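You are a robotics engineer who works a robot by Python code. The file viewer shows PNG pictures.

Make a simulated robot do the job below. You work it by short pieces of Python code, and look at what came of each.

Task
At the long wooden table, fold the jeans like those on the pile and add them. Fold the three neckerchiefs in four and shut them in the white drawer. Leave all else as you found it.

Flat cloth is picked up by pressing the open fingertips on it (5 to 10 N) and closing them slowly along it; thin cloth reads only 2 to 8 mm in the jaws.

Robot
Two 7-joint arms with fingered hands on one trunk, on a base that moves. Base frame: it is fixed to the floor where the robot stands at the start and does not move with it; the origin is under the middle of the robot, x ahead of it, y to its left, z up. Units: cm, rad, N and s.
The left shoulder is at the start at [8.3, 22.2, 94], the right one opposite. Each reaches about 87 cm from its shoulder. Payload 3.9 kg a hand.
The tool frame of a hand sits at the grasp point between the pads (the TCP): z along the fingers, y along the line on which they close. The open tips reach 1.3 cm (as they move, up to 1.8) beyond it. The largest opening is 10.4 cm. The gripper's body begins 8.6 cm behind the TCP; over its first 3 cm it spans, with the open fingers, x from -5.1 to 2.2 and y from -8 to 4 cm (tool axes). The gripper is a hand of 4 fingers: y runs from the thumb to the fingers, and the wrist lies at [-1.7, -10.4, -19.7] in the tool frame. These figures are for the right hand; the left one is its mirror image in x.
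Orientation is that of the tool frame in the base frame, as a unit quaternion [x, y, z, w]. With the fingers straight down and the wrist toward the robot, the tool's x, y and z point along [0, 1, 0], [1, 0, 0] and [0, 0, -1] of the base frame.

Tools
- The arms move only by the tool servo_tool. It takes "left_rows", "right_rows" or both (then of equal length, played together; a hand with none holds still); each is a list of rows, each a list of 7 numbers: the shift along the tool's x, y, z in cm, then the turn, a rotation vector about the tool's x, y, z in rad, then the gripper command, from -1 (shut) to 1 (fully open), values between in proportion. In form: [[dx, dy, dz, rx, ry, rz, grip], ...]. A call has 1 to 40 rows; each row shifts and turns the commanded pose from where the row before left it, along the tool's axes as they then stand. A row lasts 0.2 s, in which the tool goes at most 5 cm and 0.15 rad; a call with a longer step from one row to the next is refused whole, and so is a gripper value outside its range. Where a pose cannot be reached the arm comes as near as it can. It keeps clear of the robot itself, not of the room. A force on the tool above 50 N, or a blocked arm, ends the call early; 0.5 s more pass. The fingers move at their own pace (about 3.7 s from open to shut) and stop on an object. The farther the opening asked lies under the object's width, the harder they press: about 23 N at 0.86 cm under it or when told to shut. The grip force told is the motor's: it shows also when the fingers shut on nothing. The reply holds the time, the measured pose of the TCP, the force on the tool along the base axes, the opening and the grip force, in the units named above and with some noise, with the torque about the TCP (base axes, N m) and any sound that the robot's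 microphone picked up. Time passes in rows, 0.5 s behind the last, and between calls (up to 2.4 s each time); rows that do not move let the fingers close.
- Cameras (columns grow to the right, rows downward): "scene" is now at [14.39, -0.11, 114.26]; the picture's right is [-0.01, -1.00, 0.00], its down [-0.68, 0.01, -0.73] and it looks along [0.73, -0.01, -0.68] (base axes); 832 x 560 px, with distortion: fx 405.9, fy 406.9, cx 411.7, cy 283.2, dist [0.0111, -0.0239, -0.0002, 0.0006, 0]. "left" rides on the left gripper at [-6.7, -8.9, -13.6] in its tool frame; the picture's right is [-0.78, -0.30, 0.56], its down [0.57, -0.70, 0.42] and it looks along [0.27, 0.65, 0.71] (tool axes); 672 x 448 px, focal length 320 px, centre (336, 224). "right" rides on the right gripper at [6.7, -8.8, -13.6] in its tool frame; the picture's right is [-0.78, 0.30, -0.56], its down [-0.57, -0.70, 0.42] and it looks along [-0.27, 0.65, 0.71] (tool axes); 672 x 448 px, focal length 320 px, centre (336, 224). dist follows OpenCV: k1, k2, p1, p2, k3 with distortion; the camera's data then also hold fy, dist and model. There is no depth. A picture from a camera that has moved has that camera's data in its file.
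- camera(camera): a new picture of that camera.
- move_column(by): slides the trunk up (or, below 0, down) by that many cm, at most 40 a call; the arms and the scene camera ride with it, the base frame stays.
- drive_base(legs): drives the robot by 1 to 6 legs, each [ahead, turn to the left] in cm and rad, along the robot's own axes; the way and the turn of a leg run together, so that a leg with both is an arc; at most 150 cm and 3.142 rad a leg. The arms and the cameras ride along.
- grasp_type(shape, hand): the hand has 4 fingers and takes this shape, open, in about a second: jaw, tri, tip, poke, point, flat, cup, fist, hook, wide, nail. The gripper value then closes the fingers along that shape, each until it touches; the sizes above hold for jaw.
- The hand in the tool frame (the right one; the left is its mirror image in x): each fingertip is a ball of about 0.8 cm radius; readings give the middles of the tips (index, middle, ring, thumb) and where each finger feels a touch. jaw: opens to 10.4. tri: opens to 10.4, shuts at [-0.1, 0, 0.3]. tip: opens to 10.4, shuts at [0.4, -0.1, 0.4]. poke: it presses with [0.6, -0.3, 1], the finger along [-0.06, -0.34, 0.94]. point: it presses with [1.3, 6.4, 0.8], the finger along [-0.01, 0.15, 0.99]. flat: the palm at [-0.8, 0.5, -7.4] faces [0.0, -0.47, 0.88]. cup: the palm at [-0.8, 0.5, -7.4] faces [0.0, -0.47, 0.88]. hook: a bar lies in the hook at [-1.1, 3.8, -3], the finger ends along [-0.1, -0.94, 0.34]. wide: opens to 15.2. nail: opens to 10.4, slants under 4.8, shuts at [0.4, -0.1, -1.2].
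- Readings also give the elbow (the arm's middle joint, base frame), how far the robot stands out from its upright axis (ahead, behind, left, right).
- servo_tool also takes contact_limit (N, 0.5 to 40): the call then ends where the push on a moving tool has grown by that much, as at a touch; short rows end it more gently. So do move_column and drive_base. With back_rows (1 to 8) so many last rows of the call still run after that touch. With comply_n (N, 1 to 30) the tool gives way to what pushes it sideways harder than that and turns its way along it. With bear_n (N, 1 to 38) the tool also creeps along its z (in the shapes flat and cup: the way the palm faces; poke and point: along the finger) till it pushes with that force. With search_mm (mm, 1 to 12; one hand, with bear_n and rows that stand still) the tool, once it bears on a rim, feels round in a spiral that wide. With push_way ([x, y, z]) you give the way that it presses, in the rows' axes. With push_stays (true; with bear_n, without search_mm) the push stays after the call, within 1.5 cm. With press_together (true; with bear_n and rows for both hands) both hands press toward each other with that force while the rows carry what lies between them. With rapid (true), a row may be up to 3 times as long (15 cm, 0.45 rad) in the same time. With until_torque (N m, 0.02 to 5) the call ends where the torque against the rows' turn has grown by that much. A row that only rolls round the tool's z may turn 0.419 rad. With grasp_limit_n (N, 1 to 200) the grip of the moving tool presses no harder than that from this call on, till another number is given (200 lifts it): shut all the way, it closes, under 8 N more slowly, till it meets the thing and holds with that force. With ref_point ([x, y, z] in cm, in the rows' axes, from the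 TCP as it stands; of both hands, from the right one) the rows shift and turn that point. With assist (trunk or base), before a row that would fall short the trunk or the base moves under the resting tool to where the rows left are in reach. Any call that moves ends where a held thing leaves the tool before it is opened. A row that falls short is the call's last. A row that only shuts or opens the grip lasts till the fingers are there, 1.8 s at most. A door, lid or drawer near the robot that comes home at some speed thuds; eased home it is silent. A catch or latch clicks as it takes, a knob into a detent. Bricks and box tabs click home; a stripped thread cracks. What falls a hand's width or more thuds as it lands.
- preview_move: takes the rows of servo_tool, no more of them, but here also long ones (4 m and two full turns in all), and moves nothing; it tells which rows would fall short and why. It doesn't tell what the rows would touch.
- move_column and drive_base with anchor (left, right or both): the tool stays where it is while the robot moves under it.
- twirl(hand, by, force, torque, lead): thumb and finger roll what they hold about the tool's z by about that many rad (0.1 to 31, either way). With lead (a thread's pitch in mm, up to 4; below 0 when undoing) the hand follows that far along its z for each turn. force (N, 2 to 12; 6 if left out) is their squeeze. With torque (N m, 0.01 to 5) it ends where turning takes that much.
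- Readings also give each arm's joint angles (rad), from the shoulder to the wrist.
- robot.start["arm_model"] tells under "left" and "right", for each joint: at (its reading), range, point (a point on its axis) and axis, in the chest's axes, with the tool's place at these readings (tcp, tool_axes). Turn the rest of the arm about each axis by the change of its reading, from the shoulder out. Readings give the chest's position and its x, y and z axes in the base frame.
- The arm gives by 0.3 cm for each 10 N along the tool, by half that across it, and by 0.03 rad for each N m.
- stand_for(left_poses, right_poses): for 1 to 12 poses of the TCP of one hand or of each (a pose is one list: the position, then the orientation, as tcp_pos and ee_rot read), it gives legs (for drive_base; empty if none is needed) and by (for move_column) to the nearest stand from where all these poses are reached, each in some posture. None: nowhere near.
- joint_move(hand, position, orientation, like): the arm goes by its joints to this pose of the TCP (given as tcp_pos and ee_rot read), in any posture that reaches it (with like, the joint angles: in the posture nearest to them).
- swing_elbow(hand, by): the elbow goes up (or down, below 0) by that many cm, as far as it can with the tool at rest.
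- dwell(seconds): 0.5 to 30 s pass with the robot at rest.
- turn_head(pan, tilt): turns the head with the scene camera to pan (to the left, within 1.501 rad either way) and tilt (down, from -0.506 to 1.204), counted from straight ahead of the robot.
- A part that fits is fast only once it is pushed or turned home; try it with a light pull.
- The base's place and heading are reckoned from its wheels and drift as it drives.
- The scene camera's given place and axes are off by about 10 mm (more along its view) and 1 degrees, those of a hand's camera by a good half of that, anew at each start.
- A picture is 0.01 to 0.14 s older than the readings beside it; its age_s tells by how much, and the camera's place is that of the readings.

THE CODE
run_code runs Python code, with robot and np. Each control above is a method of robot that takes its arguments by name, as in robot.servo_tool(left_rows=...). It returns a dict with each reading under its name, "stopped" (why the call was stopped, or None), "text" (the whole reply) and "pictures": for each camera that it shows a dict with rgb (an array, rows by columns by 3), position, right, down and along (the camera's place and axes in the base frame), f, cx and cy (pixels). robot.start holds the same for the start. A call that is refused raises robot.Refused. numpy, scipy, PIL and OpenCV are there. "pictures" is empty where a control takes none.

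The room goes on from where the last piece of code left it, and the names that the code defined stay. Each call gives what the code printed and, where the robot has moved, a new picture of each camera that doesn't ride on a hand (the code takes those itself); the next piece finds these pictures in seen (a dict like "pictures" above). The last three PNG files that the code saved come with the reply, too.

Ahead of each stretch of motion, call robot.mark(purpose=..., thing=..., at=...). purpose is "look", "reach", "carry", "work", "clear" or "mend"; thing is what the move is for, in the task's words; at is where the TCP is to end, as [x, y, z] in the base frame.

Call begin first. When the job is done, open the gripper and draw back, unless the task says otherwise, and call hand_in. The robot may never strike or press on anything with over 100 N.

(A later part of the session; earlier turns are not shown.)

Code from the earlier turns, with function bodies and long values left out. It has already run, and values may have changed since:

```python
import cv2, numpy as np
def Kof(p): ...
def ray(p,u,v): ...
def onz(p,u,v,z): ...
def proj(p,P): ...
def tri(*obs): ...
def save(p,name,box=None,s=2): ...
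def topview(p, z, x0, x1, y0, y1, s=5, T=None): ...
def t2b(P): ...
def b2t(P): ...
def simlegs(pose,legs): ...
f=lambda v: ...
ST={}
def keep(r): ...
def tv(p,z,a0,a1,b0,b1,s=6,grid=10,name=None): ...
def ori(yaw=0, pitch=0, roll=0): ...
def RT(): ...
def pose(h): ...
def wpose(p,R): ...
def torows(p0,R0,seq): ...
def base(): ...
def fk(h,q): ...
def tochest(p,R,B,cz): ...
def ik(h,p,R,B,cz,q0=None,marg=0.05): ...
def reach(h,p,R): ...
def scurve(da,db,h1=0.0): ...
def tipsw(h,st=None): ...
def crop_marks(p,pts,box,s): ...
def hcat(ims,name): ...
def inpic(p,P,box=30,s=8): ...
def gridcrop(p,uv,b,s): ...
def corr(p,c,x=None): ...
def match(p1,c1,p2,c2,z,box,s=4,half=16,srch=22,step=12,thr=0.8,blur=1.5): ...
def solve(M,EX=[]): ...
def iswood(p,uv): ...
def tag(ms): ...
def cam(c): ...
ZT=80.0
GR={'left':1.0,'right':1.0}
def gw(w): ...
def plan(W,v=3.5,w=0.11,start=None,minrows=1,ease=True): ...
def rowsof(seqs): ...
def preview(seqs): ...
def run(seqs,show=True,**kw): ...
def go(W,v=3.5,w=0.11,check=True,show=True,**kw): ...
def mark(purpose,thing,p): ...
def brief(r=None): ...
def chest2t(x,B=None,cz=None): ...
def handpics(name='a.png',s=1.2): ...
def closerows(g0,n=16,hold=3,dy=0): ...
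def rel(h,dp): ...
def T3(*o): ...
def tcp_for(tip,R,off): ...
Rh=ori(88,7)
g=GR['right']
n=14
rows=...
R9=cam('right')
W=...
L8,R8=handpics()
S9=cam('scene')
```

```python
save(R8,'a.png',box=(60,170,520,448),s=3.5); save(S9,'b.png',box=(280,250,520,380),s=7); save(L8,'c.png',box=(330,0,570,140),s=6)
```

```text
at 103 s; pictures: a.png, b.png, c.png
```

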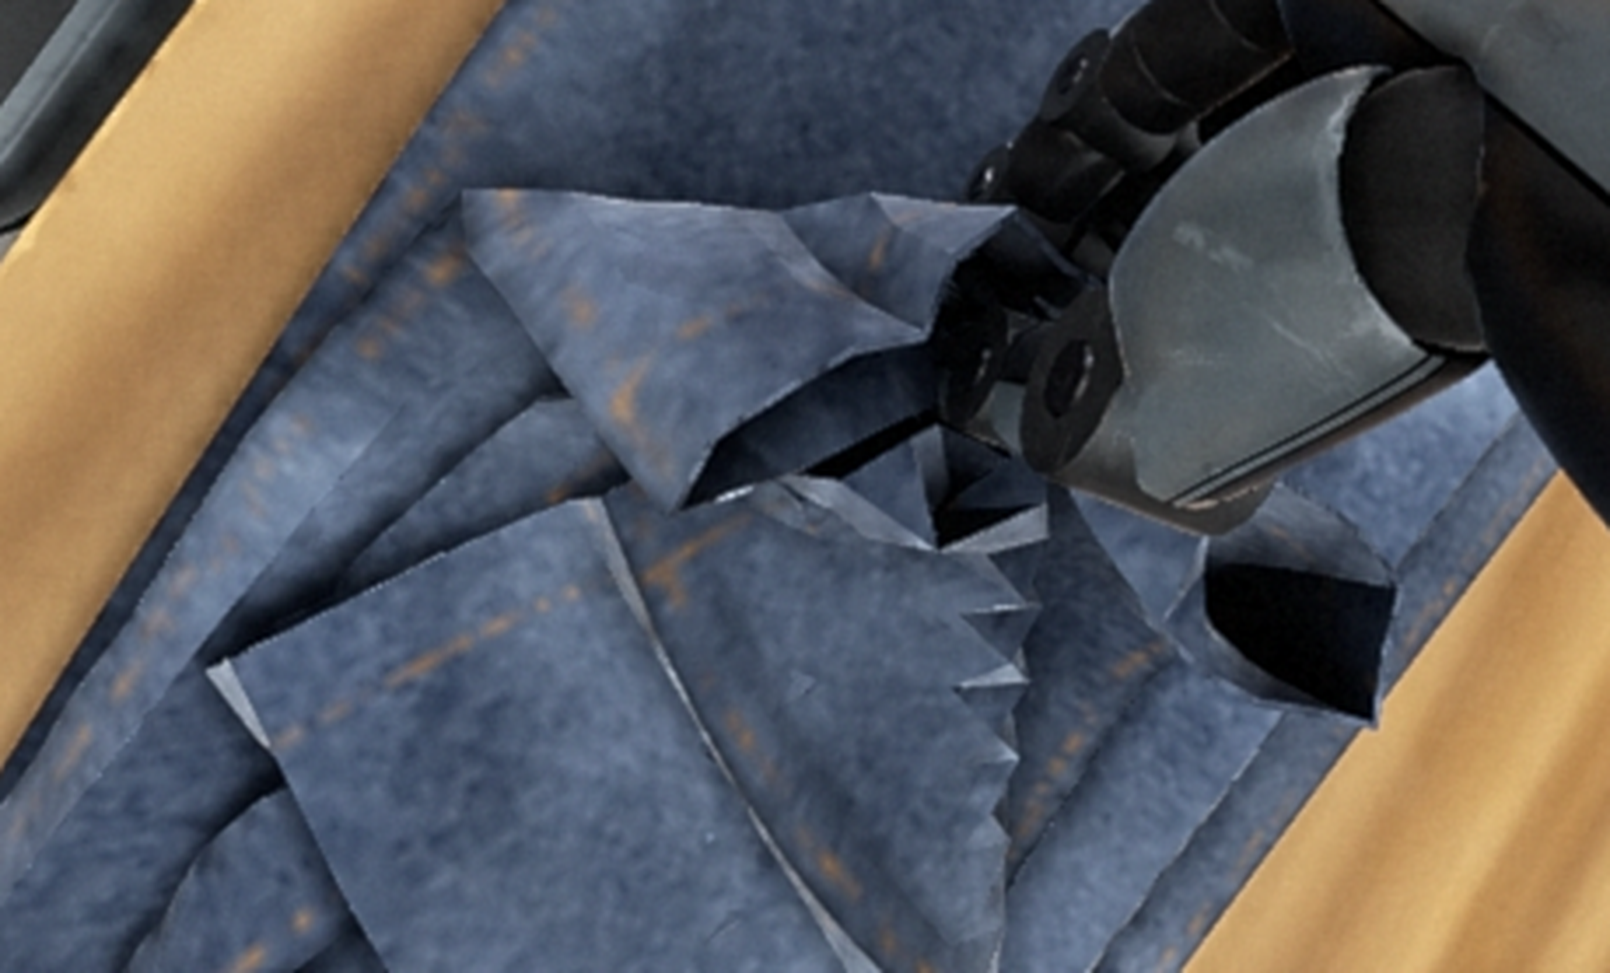

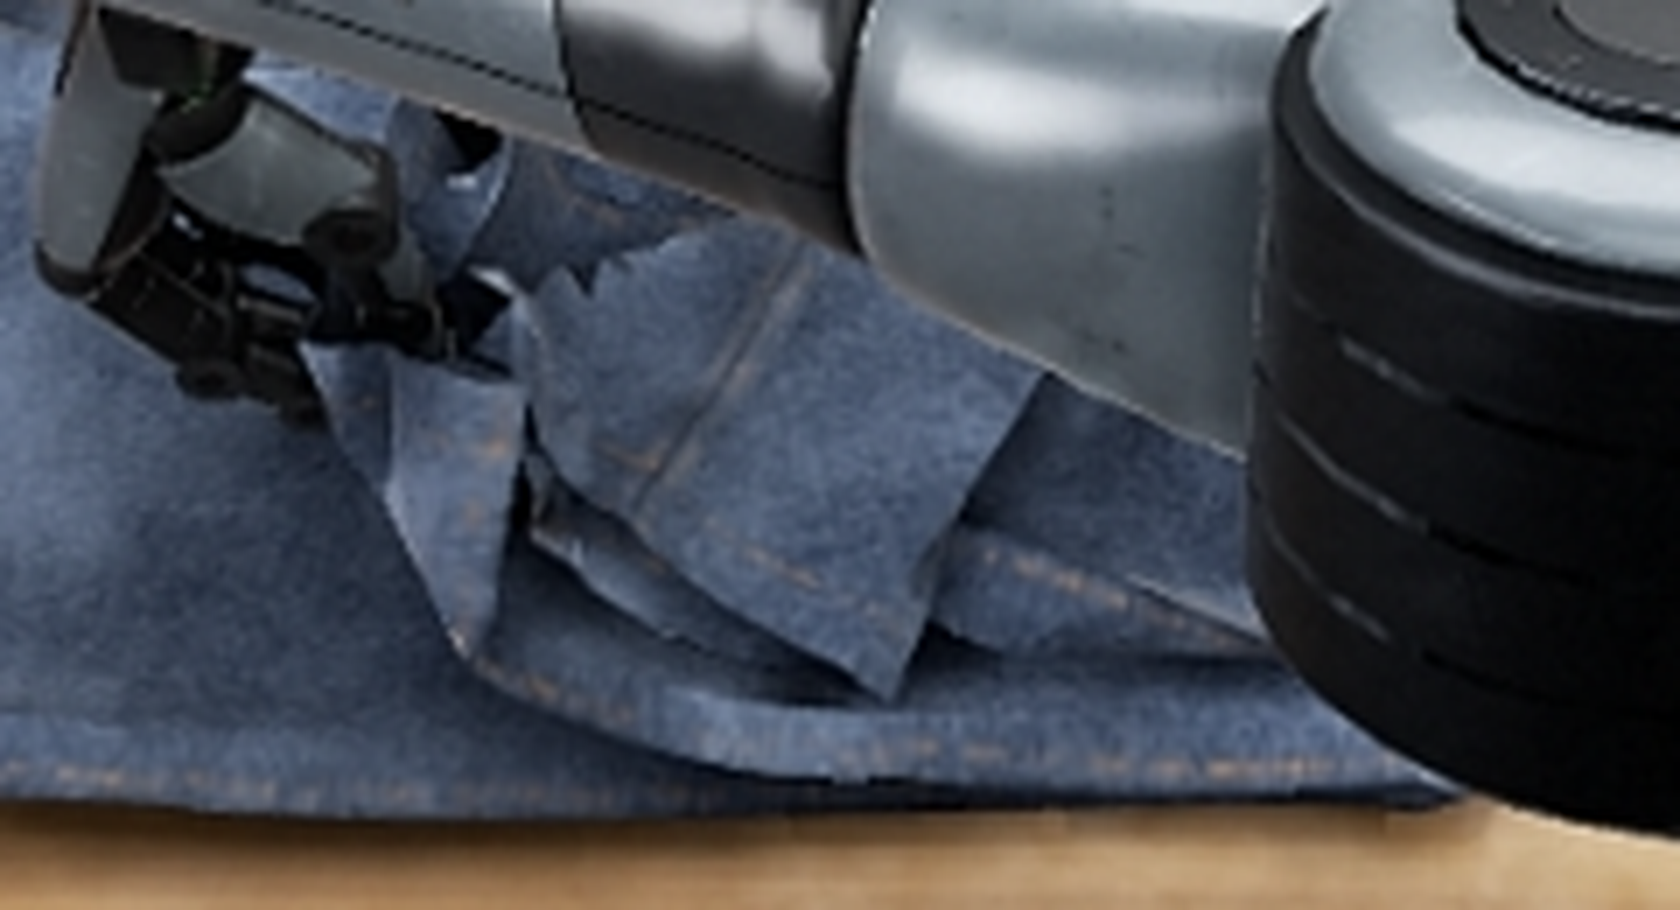

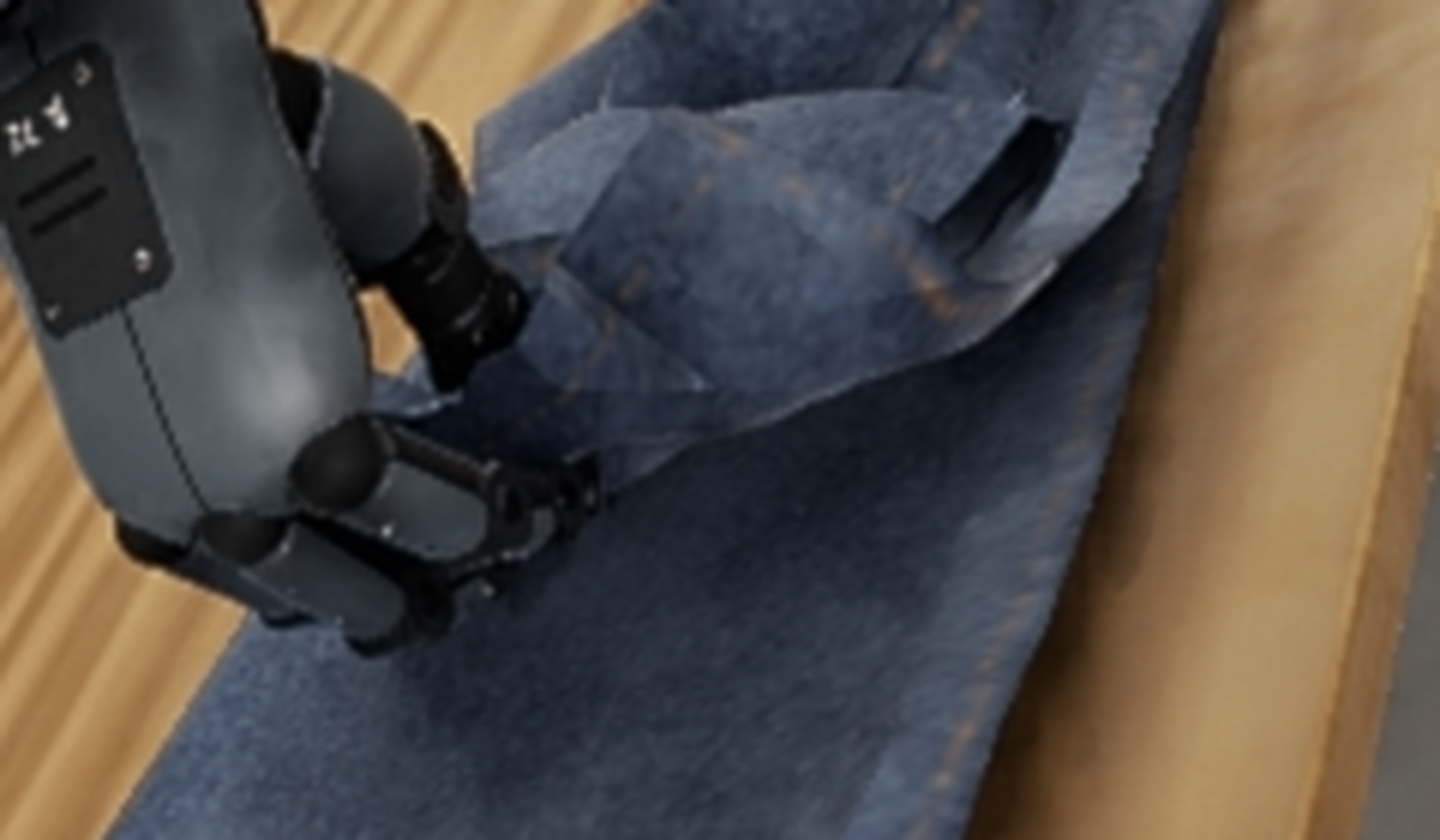

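```python
mark('clear','jeans',[8,-140,100])
W={'right':[([15.6,-111,85],ori(88,-30),-1),([15.6,-110,85],ori(88,-25),gw(3.0)),([15.6,-107,87],ori(88,-15),gw(4.5)),([14,-108,94],ori(80,-8),gw(5)),([6,-150,98],ori(45,0),gw(5))]}
r=go(W,v=[1.5,1,1.5,2.5,4.5])
L8,R8=handpics(); S9=cam('scene'); tv(S9,ZT+3,-5,45,-155,-85,22,name='b.png',grid=5)
```

```text
t 110.7 stopped None base [ -42.11 -125.35    0.02] cz 121.34
  left [  4.05 -80.    95.  ] F [ 0.   0.  -0.1] w 5.97 gf 0.1 elb [-39. -76. 111.] q [-0.3   1.17  0.38  1.88  1.8  -1.14 -0.82]
  right [   6.05 -150.02   98.01] F [ 0.2  0.1 -0.1] w 4.88 gf 0.1 elb [ -29. -175.  130.] q [ 1.05  1.86 -1.28  2.37  1.61 -0.56  0.01]
  > right joints allow a turn about the tool's z of: [2.443, -3.316]
at 111 s; pictures: scene, a.png, b.png
```

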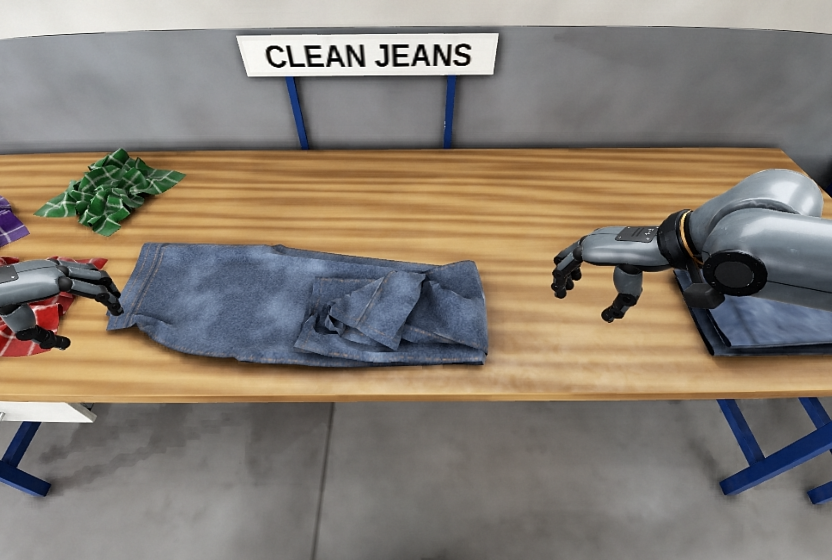

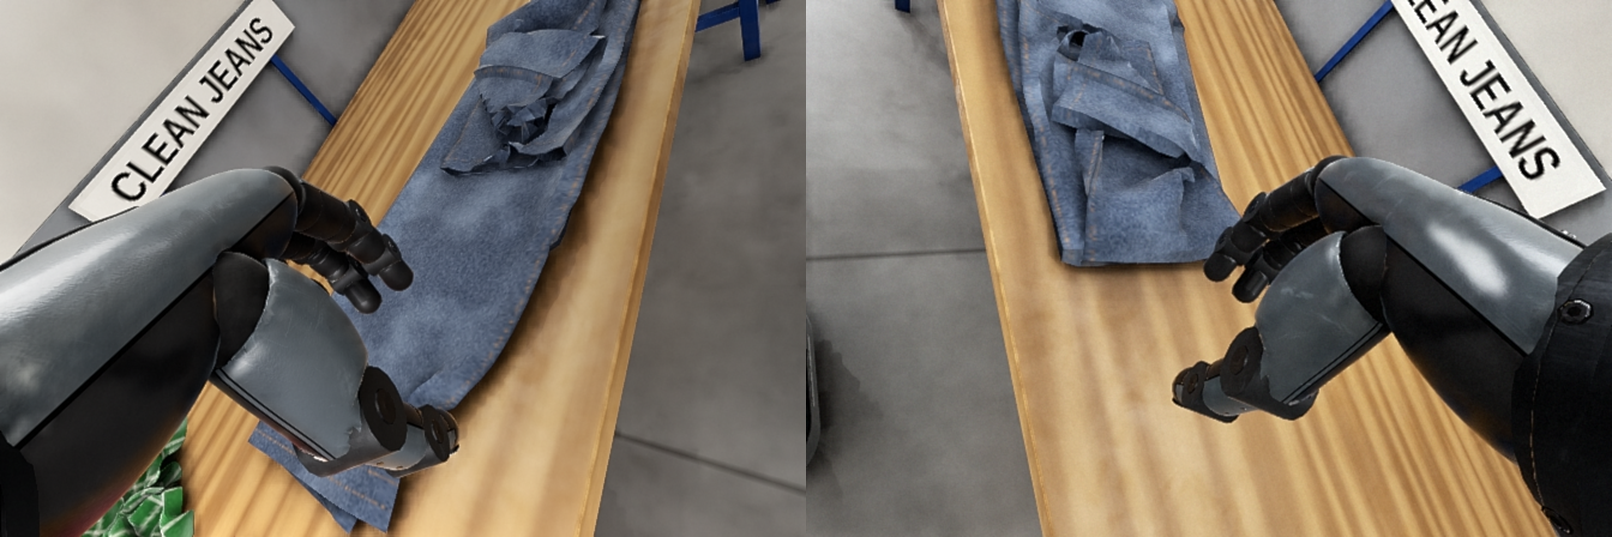

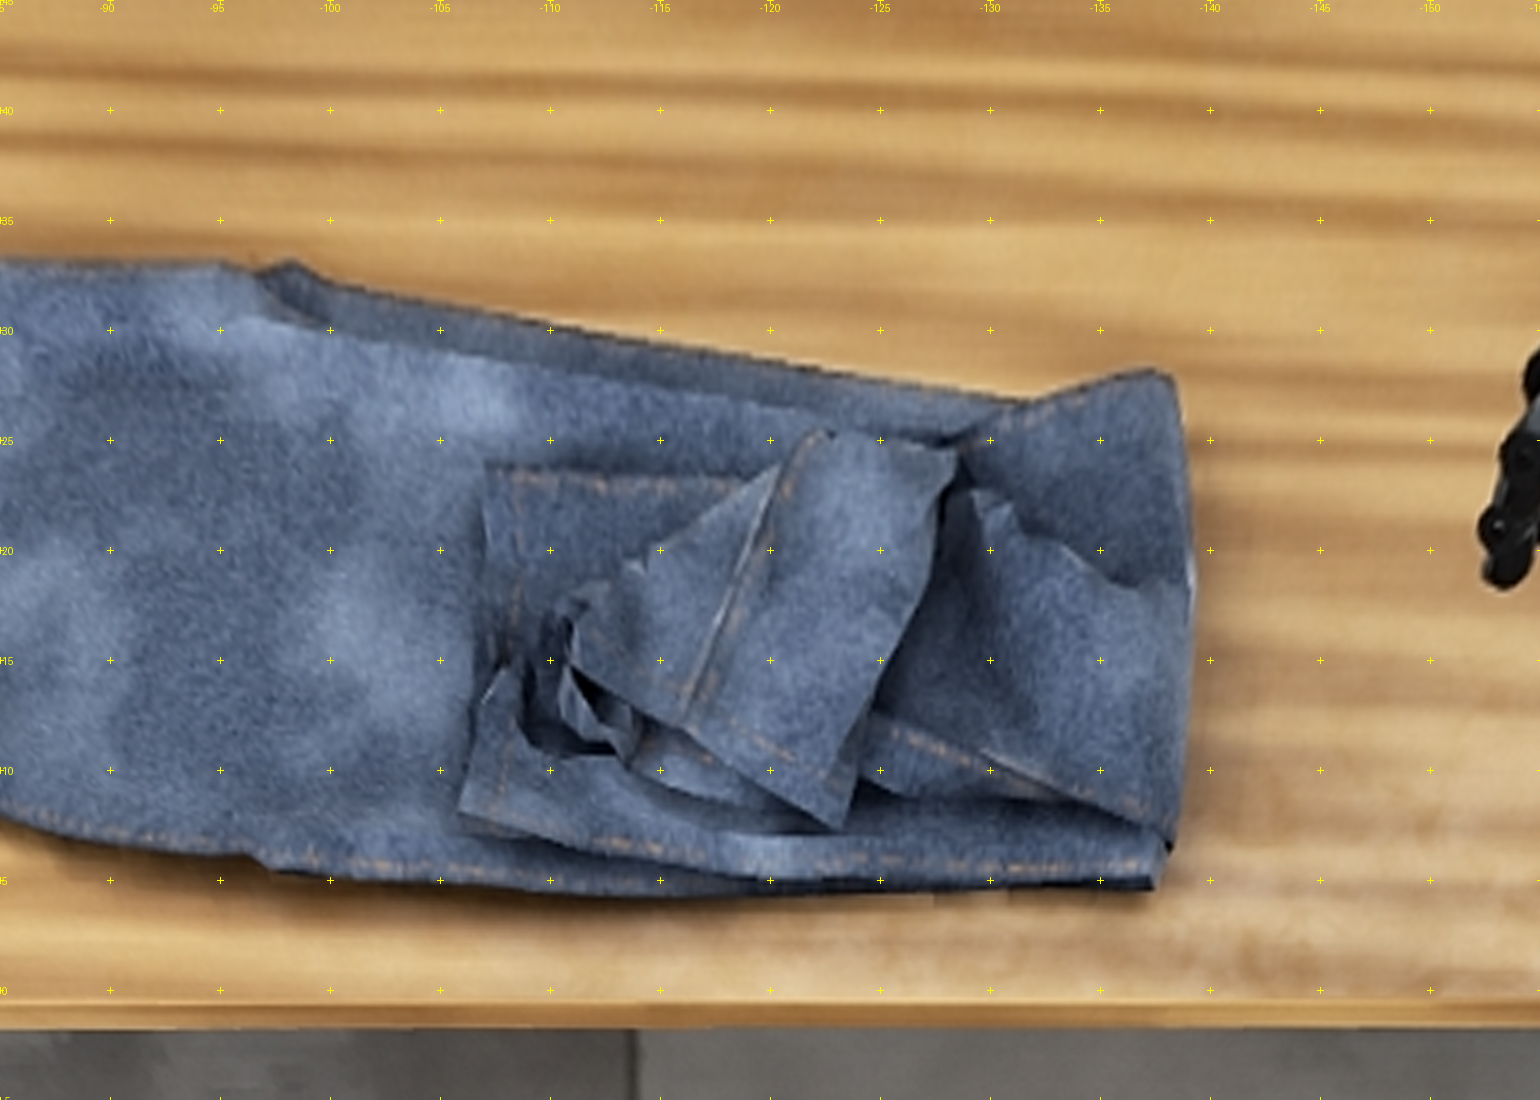

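```python
mark('mend','jeans',[5,-111,92])
r=go({'left':[([3,-97,95],ori(-38,25),gw(5)),([4,-109,92],ori(-32,38),gw(4))]})
L10=cam('left'); R10=cam('right'); S10=cam('scene'); save(L10,'a.png',box=(280,100,672,448),s=4); save(R10,'b.png',box=(150,0,400,240),s=5); save(S9,'c.png',box=(280,250,500,380),s=7)
```

```text
t 113.2 stopped None base [ -42.11 -125.35    0.02] cz 121.41
  left [   3.95 -109.01   92.09] F [ 0.1 -0.  -0.2] w 4.08 gf 0.1 elb [-46. -89.  98.] q [-0.46  0.56 -0.25  2.42  0.66 -0.49 -0.26]
  right [   6.06 -149.97   98.02] F [ 0.3  0.4 -0.2] w 4.88 gf 0.1 elb [ -29. -175.  130.] q [ 1.05  1.85 -1.28  2.37  1.6  -0.56  0.02]
  > left joints allow a turn about the tool's z of: [0.524, -0.524]
at 113 s; pictures: scene, a.png, b.png, c.png
```

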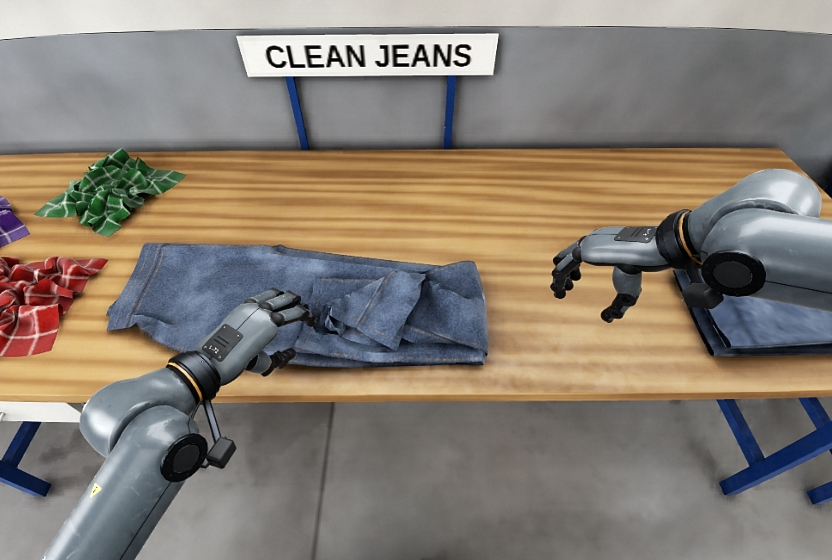

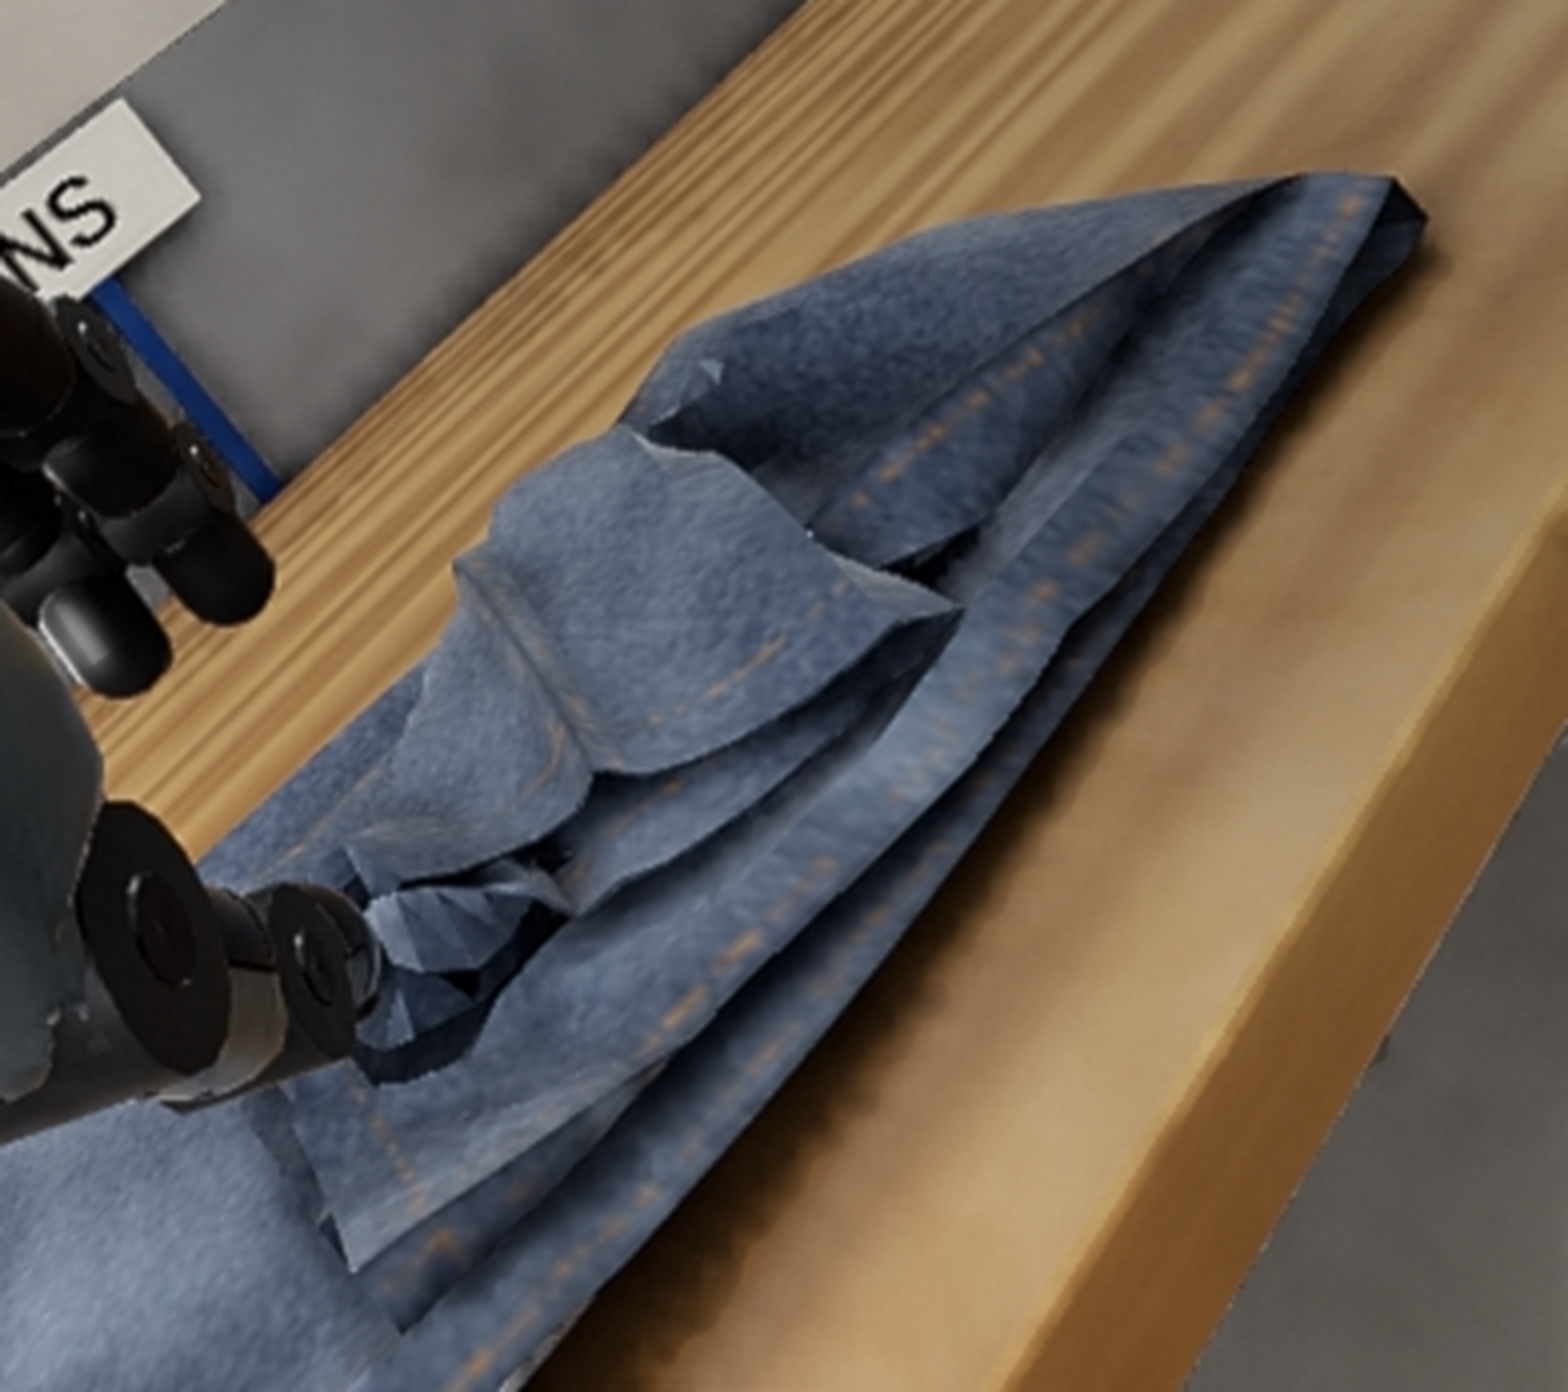

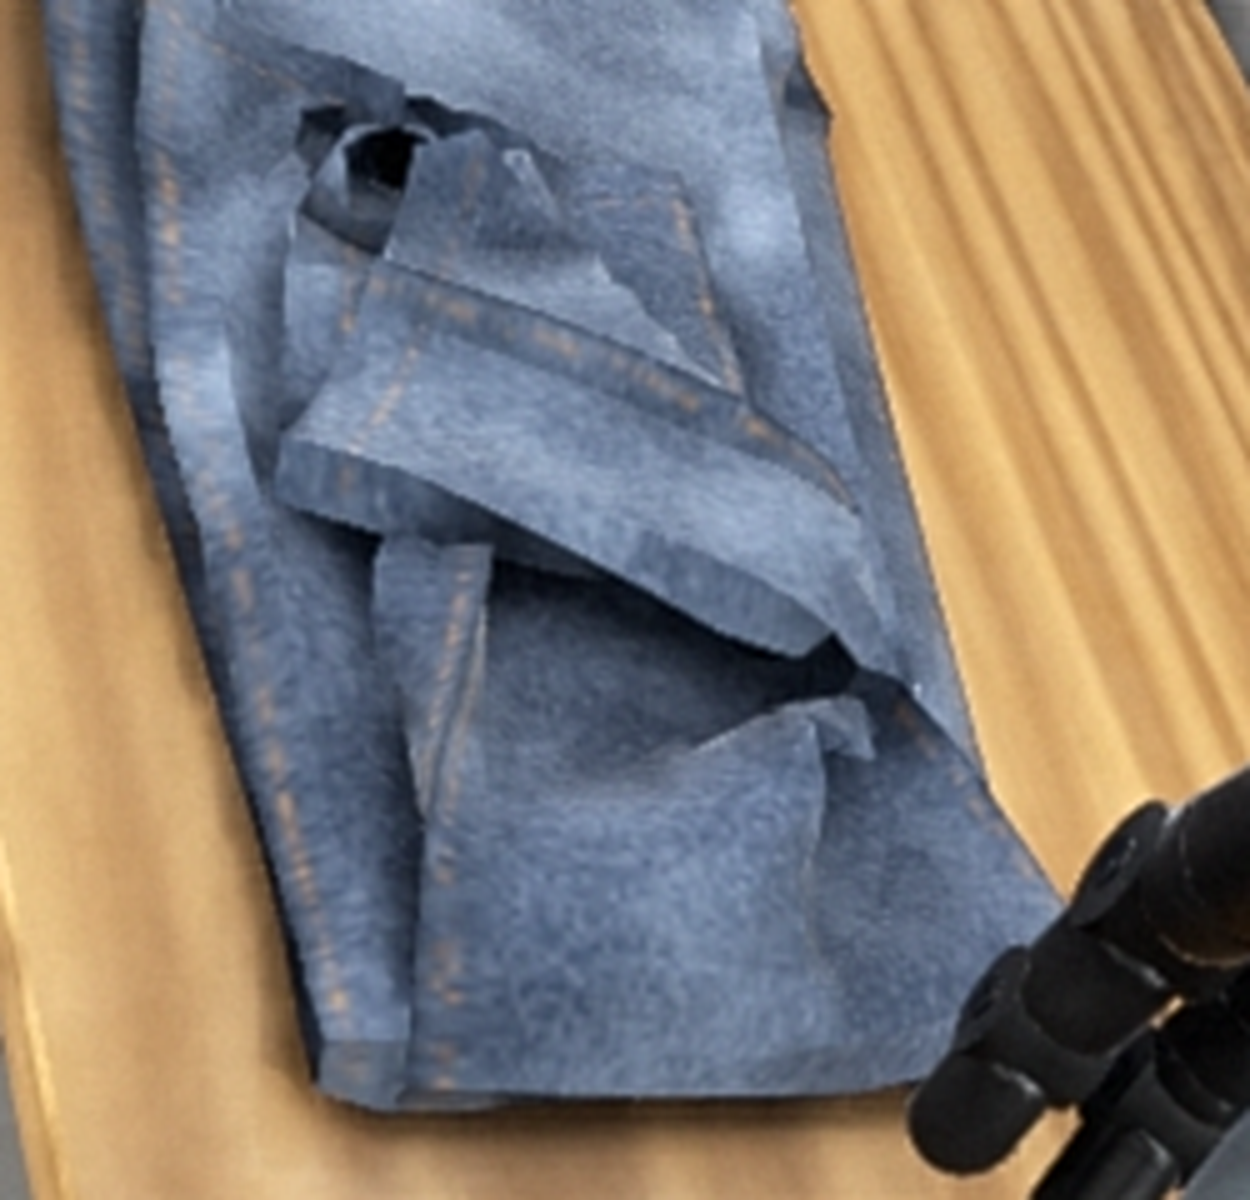

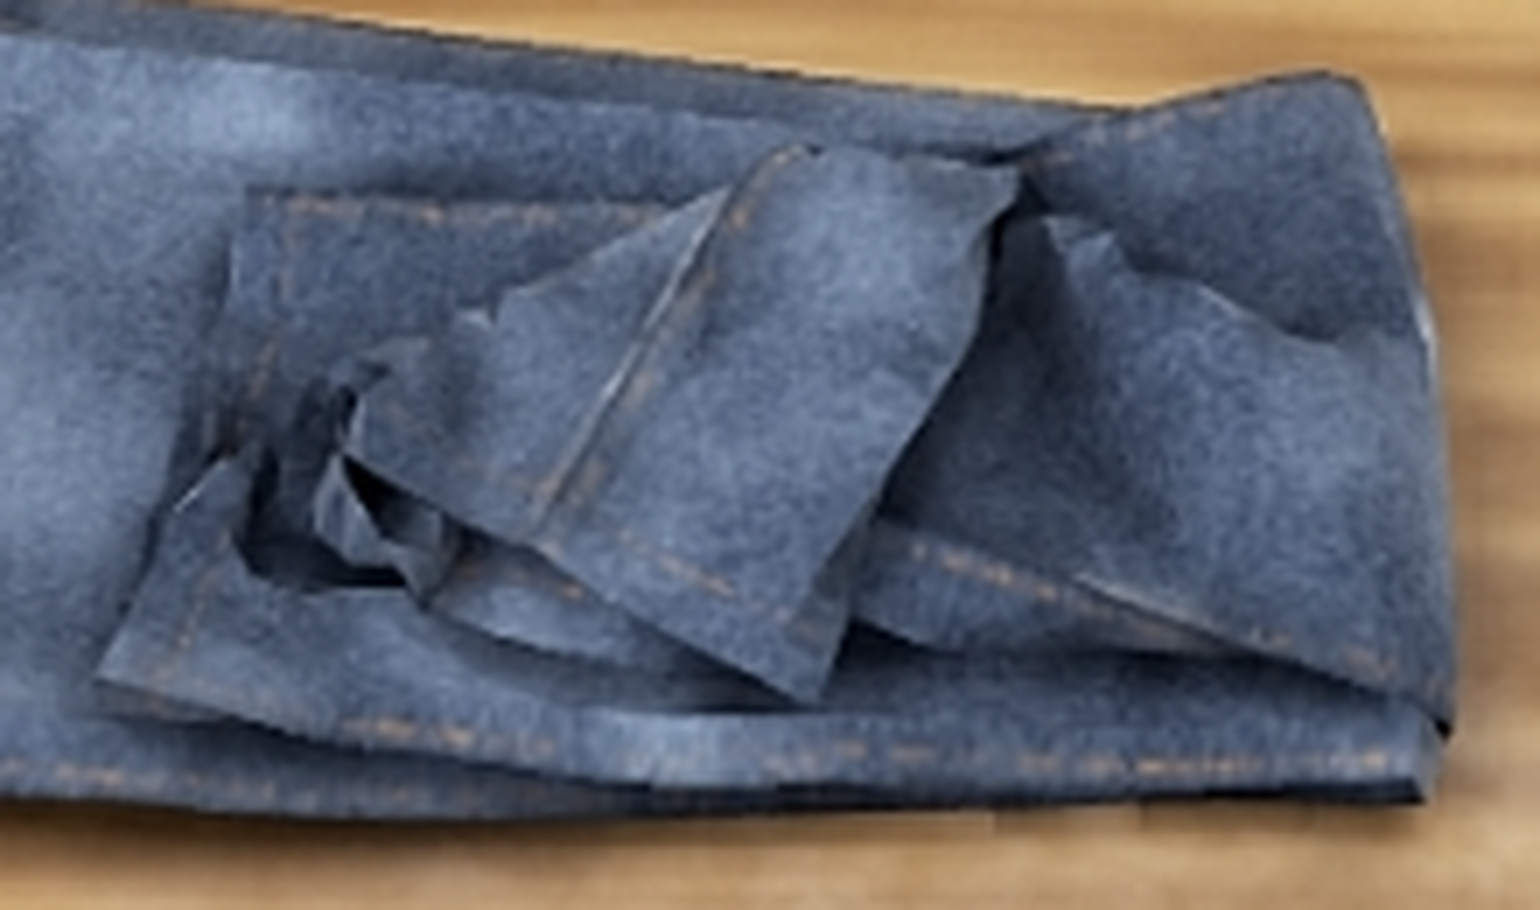

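```python
print('D',T3((L10,429,292),(S9,355.2,327.4),(R10,226.5,51.1)))
print('C',T3((L10,520,251.2),(S9,396.6,349.5),(R10,204.5,98.5)))
print('B',T3((L10,422.5,327.5),(S9,340.2,335.6),(R10,209.1,41.5)))
print('A',T3((L10,372.5,322.7),(S9,328.8,314.1)))
print('inner hem near corner',T3((L10,280+352/4,100+1268/4),(S9,280+98/7-.5,250+680/7-.5)))
print('inner hem far corner',T3((R10,150+680/5,172/5),(S9,280+245/7-.5,250+188/7-.5)))
print('seam top',T3((L10,280+457/4,100+565/4),(S9,280+810/7-.5,250+147/7-.5)))
print(ST['left_fingertips'])
```

```text
D (array([  11.56, -116.19,   83.83]), [0.09, 0.2, 0.19])
C (array([   7.83, -123.27,   82.37]), [0.05, 0.02, 0.03])
B (array([  10.5 , -113.51,   82.66]), [0.11, 0.07, 0.11])
A (array([  13.73, -111.29,   84.56]), [0.06, 0.06])
inner hem near corner (array([   8.02, -105.9 ,   83.11]), [0.01, 0.01])
inner hem far corner (array([  24.55, -106.76,   82.39]), [0.02, 0.02])
seam top (array([  24.28, -122.45,   84.56]), [0.35, 0.35])
[[-0.87, 2.79, 0.4], [1.06, 2.86, 0.4], [3.17, 2.83, 0.02], [-0.01, -2.9, 0.29]]
at 113 s; pictures: none, as the robot has not moved
```

```python
Rm=ori(-24,40); TH_=np.array([0,-2.9,0.29])
Ts=[[8.3,-114.9,85.3],[9.7,-115.5,83.0],[13.9,-117.2,82.9]]
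W={'left':[(tcp_for(t,Rm,TH_),Rm) for t in Ts]}
W2={'left':W['left']+[([16,-114,90],ori(-40,40)),([22,-110.5,90],ori(-70,40)),([25,-109.5,85],ori(-90,40))]}
print(preview(plan(W2)))
mark('mend','jeans',W['left'][-1][0])
r=go(W,v=[2,0.9,0.8]); print(b2t(tipsw('left')))
L10=cam('left'); R10=cam('right'); save(L10,'a.png',box=(280,100,672,448),s=3); save(R10,'b.png',box=(150,0,400,240),s=4)
```

```text
left hand would fall short: row 16, 17 (row 16: the arm is stretched; short by 1.6 cm and 0.07 rad; the last pose is in reach with the trunk moved by -15.0 cm; with assist the robot looks for a place from which the rows are in reach)
t 116.6 stopped None base [ -42.11 -125.35    0.02] cz 121.36
  left [  15.71 -118.04   84.98] F [-0.1 -0.1 -0.2] w 4.1 gf 0.0 elb [ -37. -102.   92.] q [-0.13  0.08 -0.41  1.86  0.17 -0.38 -0.15]
  right [   6.03 -149.94   98.03] F [ 0.2  0.2 -0.3] w 4.88 gf 0.1 elb [ -29. -175.  130.] q [ 1.05  1.85 -1.28  2.37  1.6  -0.56  0.02]
  > left joints allow a turn about the tool's z of: [4.363, -0.175]
[[  17.54 -119.82   86.46]
 [  18.37 -118.08   86.51]
 [  18.99 -116.04   86.79]
 [  13.84 -117.21   82.9 ]]
at 117 s; pictures: scene, a.png, b.png
```

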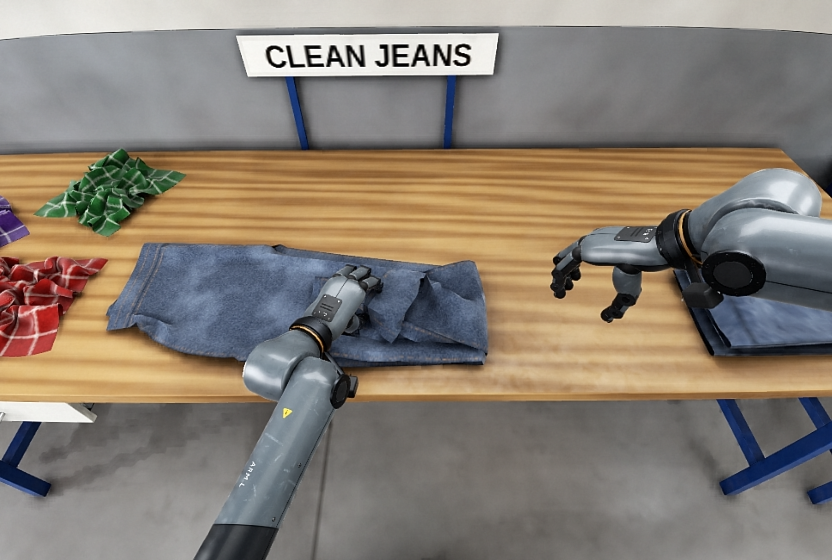

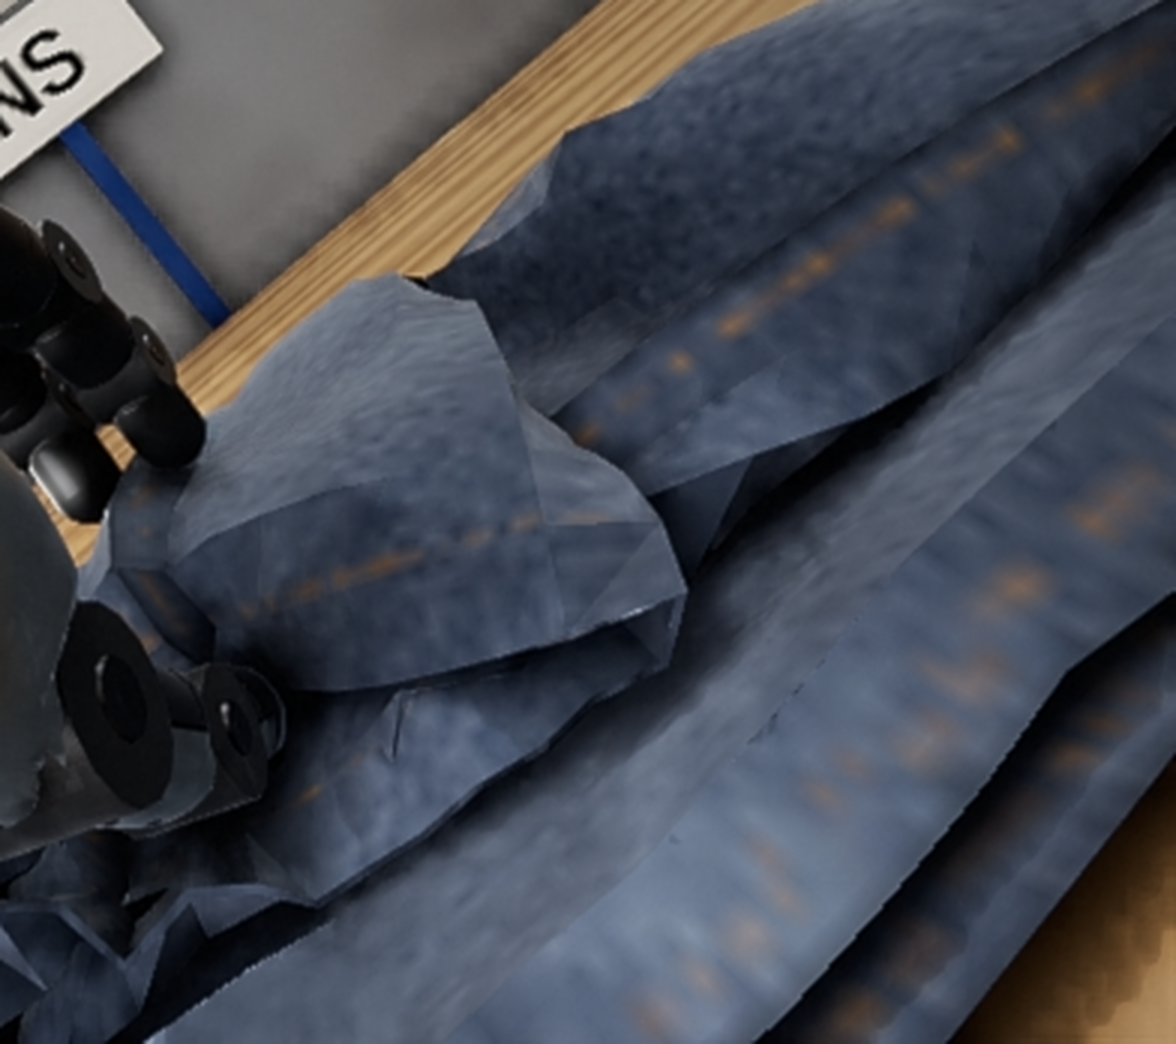

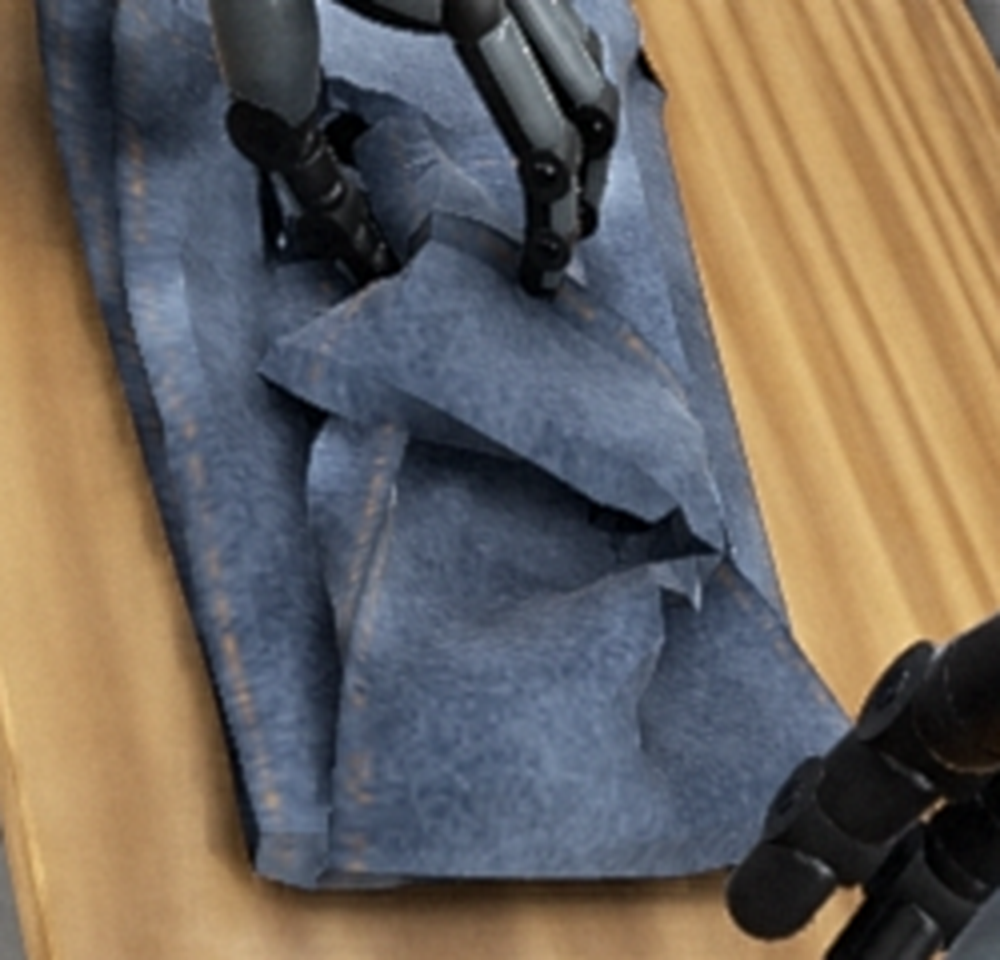

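```python
g=GR['left']; n=9
rows=[[0,-0.3/n,1.0/n,0,0,0,float(g+(-1-g)*(i+1)/n)] for i in range(n)]+[[0,0,0,0,0,0,-1]]*2
r=keep(robot.servo_tool(left_rows=rows)); GR['left']=-1; brief()
L10=cam('left'); R10=cam('right'); save(L10,'a.png',box=(280,100,672,448),s=2.5); save(R10,'b.png',box=(150,0,400,240),s=3.5)
for W in ({'left':[([17,-115,90],ori(-38,38)),([22,-111,90],ori(-60,30)),([25,-109.5,85.5],ori(-72,25))]},{'left':[([17,-115,90],ori(-35,38)),([22,-111,90],ori(-52,32)),([25,-109.5,85.5],ori(-62,30))]}): print(preview(plan(W)))
```

```text
t 119.3 stopped None base [ -42.11 -125.35    0.02] cz 121.36
  left [  16.11 -118.2    84.06] F [ 0.1 -0.5 -0.1] w 0.62 gf 23.4 elb [ -36. -102.   92.] q [-0.12  0.08 -0.41  1.83  0.18 -0.35 -0.16]
  right [   6.03 -149.94   98.03] F [ 0.3  0.3 -0.4] w 4.88 gf 0.0 elb [ -29. -175.  130.] q [ 1.05  1.85 -1.28  2.37  1.6  -0.56  0.02]
  > left_mean force: [0.28, -0.31, -0.09]
  > right_mean force: [0.14, 0.38, -0.31]
  > left joints allow a turn about the tool's z of: [4.363, -0.175]
every row is in reach
every row is in reach
at 119 s; pictures: scene, a.png, b.png
```

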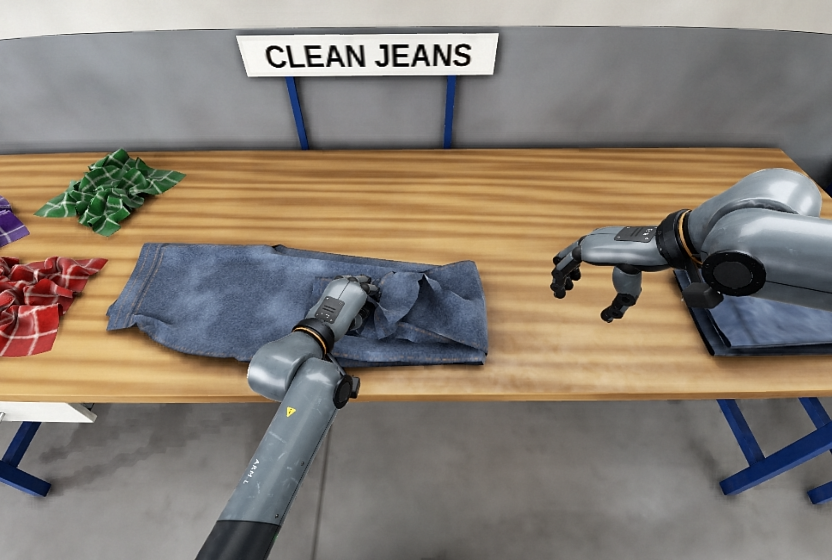

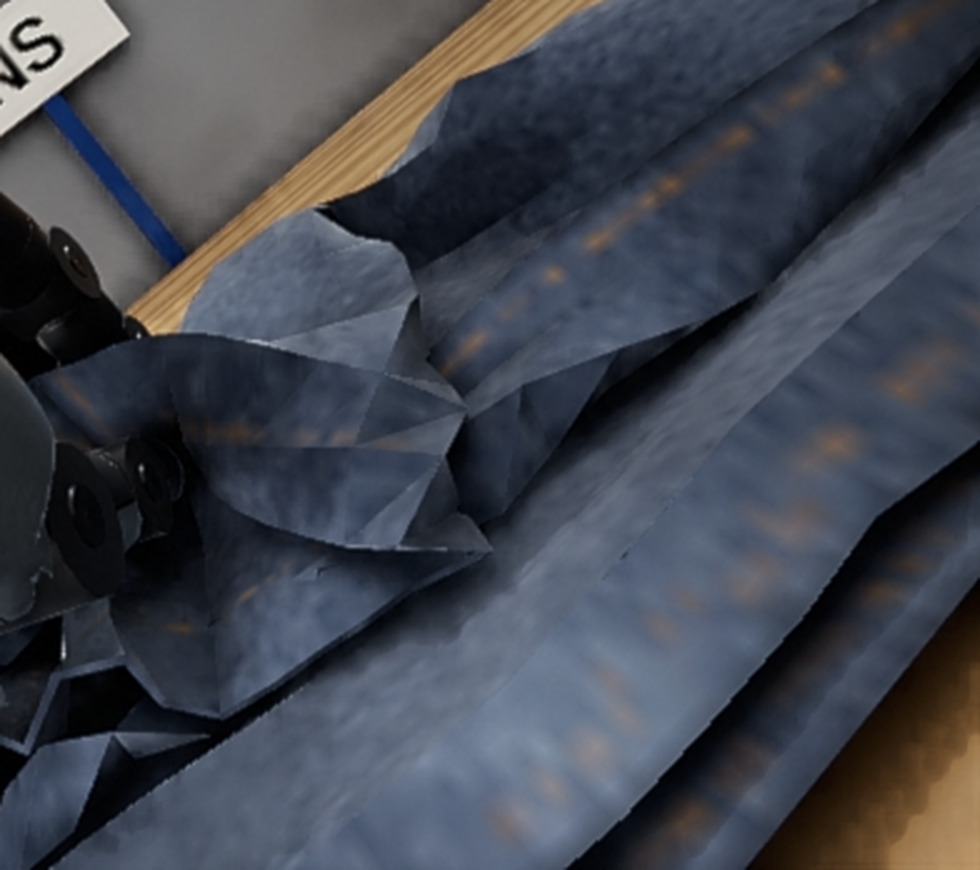

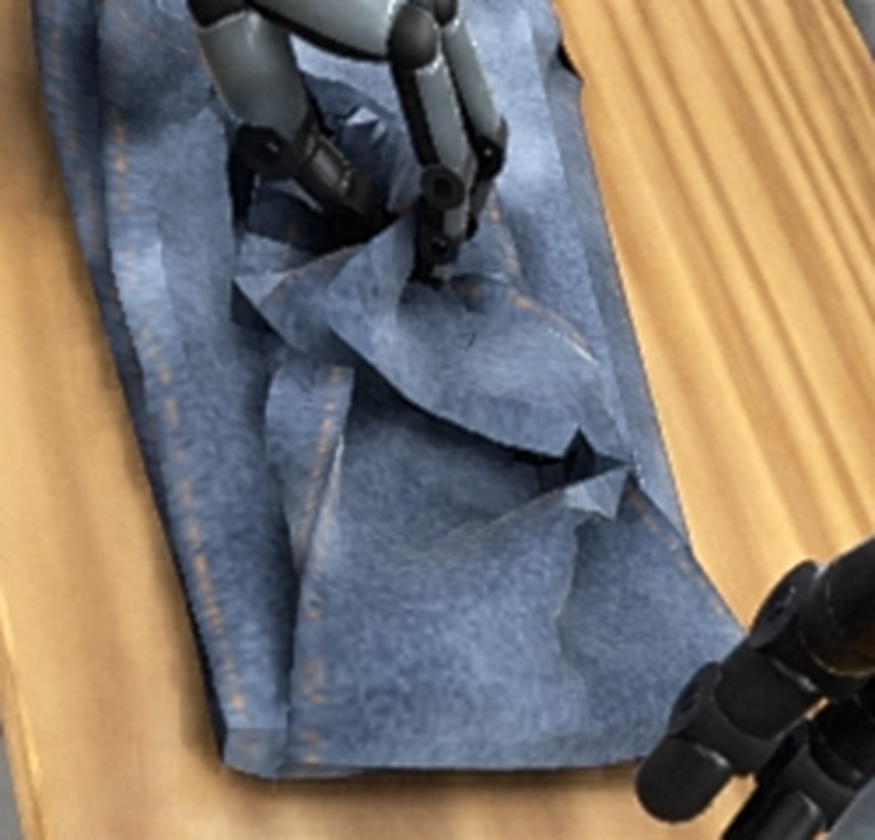

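```python
mark('mend','jeans',[25.5,-112,85.5])
r=go({'left':[([17.5,-116,89],ori(-38,38)),([22,-113,89.5],ori(-60,32)),([26,-112,86],ori(-75,28))]},v=1.6)
L10=cam('left'); R10=cam('right'); S10=cam('scene'); save(L10,'a.png',s=2); save(R10,'b.png',box=(150,0,400,240),s=4); tv(S10,ZT+3,-5,45,-155,-85,18,name='c.png',grid=5)
```

```text
t 122.2 stopped None base [ -42.12 -125.34    0.02] cz 121.28
  left [  26.03 -112.05   86.04] F [-0.5 -0.6 -0.2] w 0.6 gf 22.8 elb [-11. -91. 108.] q [ 0.85  0.57 -0.58  0.89  2.   -1.12 -1.42]
  right [   6.02 -149.95   98.03] F [ 0.3  0.2 -0.2] w 4.88 gf 0.0 elb [ -29. -175.  130.] q [ 1.05  1.86 -1.28  2.37  1.6  -0.56  0.02]
  > left joints allow a turn about the tool's z of: [0.175, -0.698]
at 123 s; pictures: scene, a.png, b.png, c.png
```

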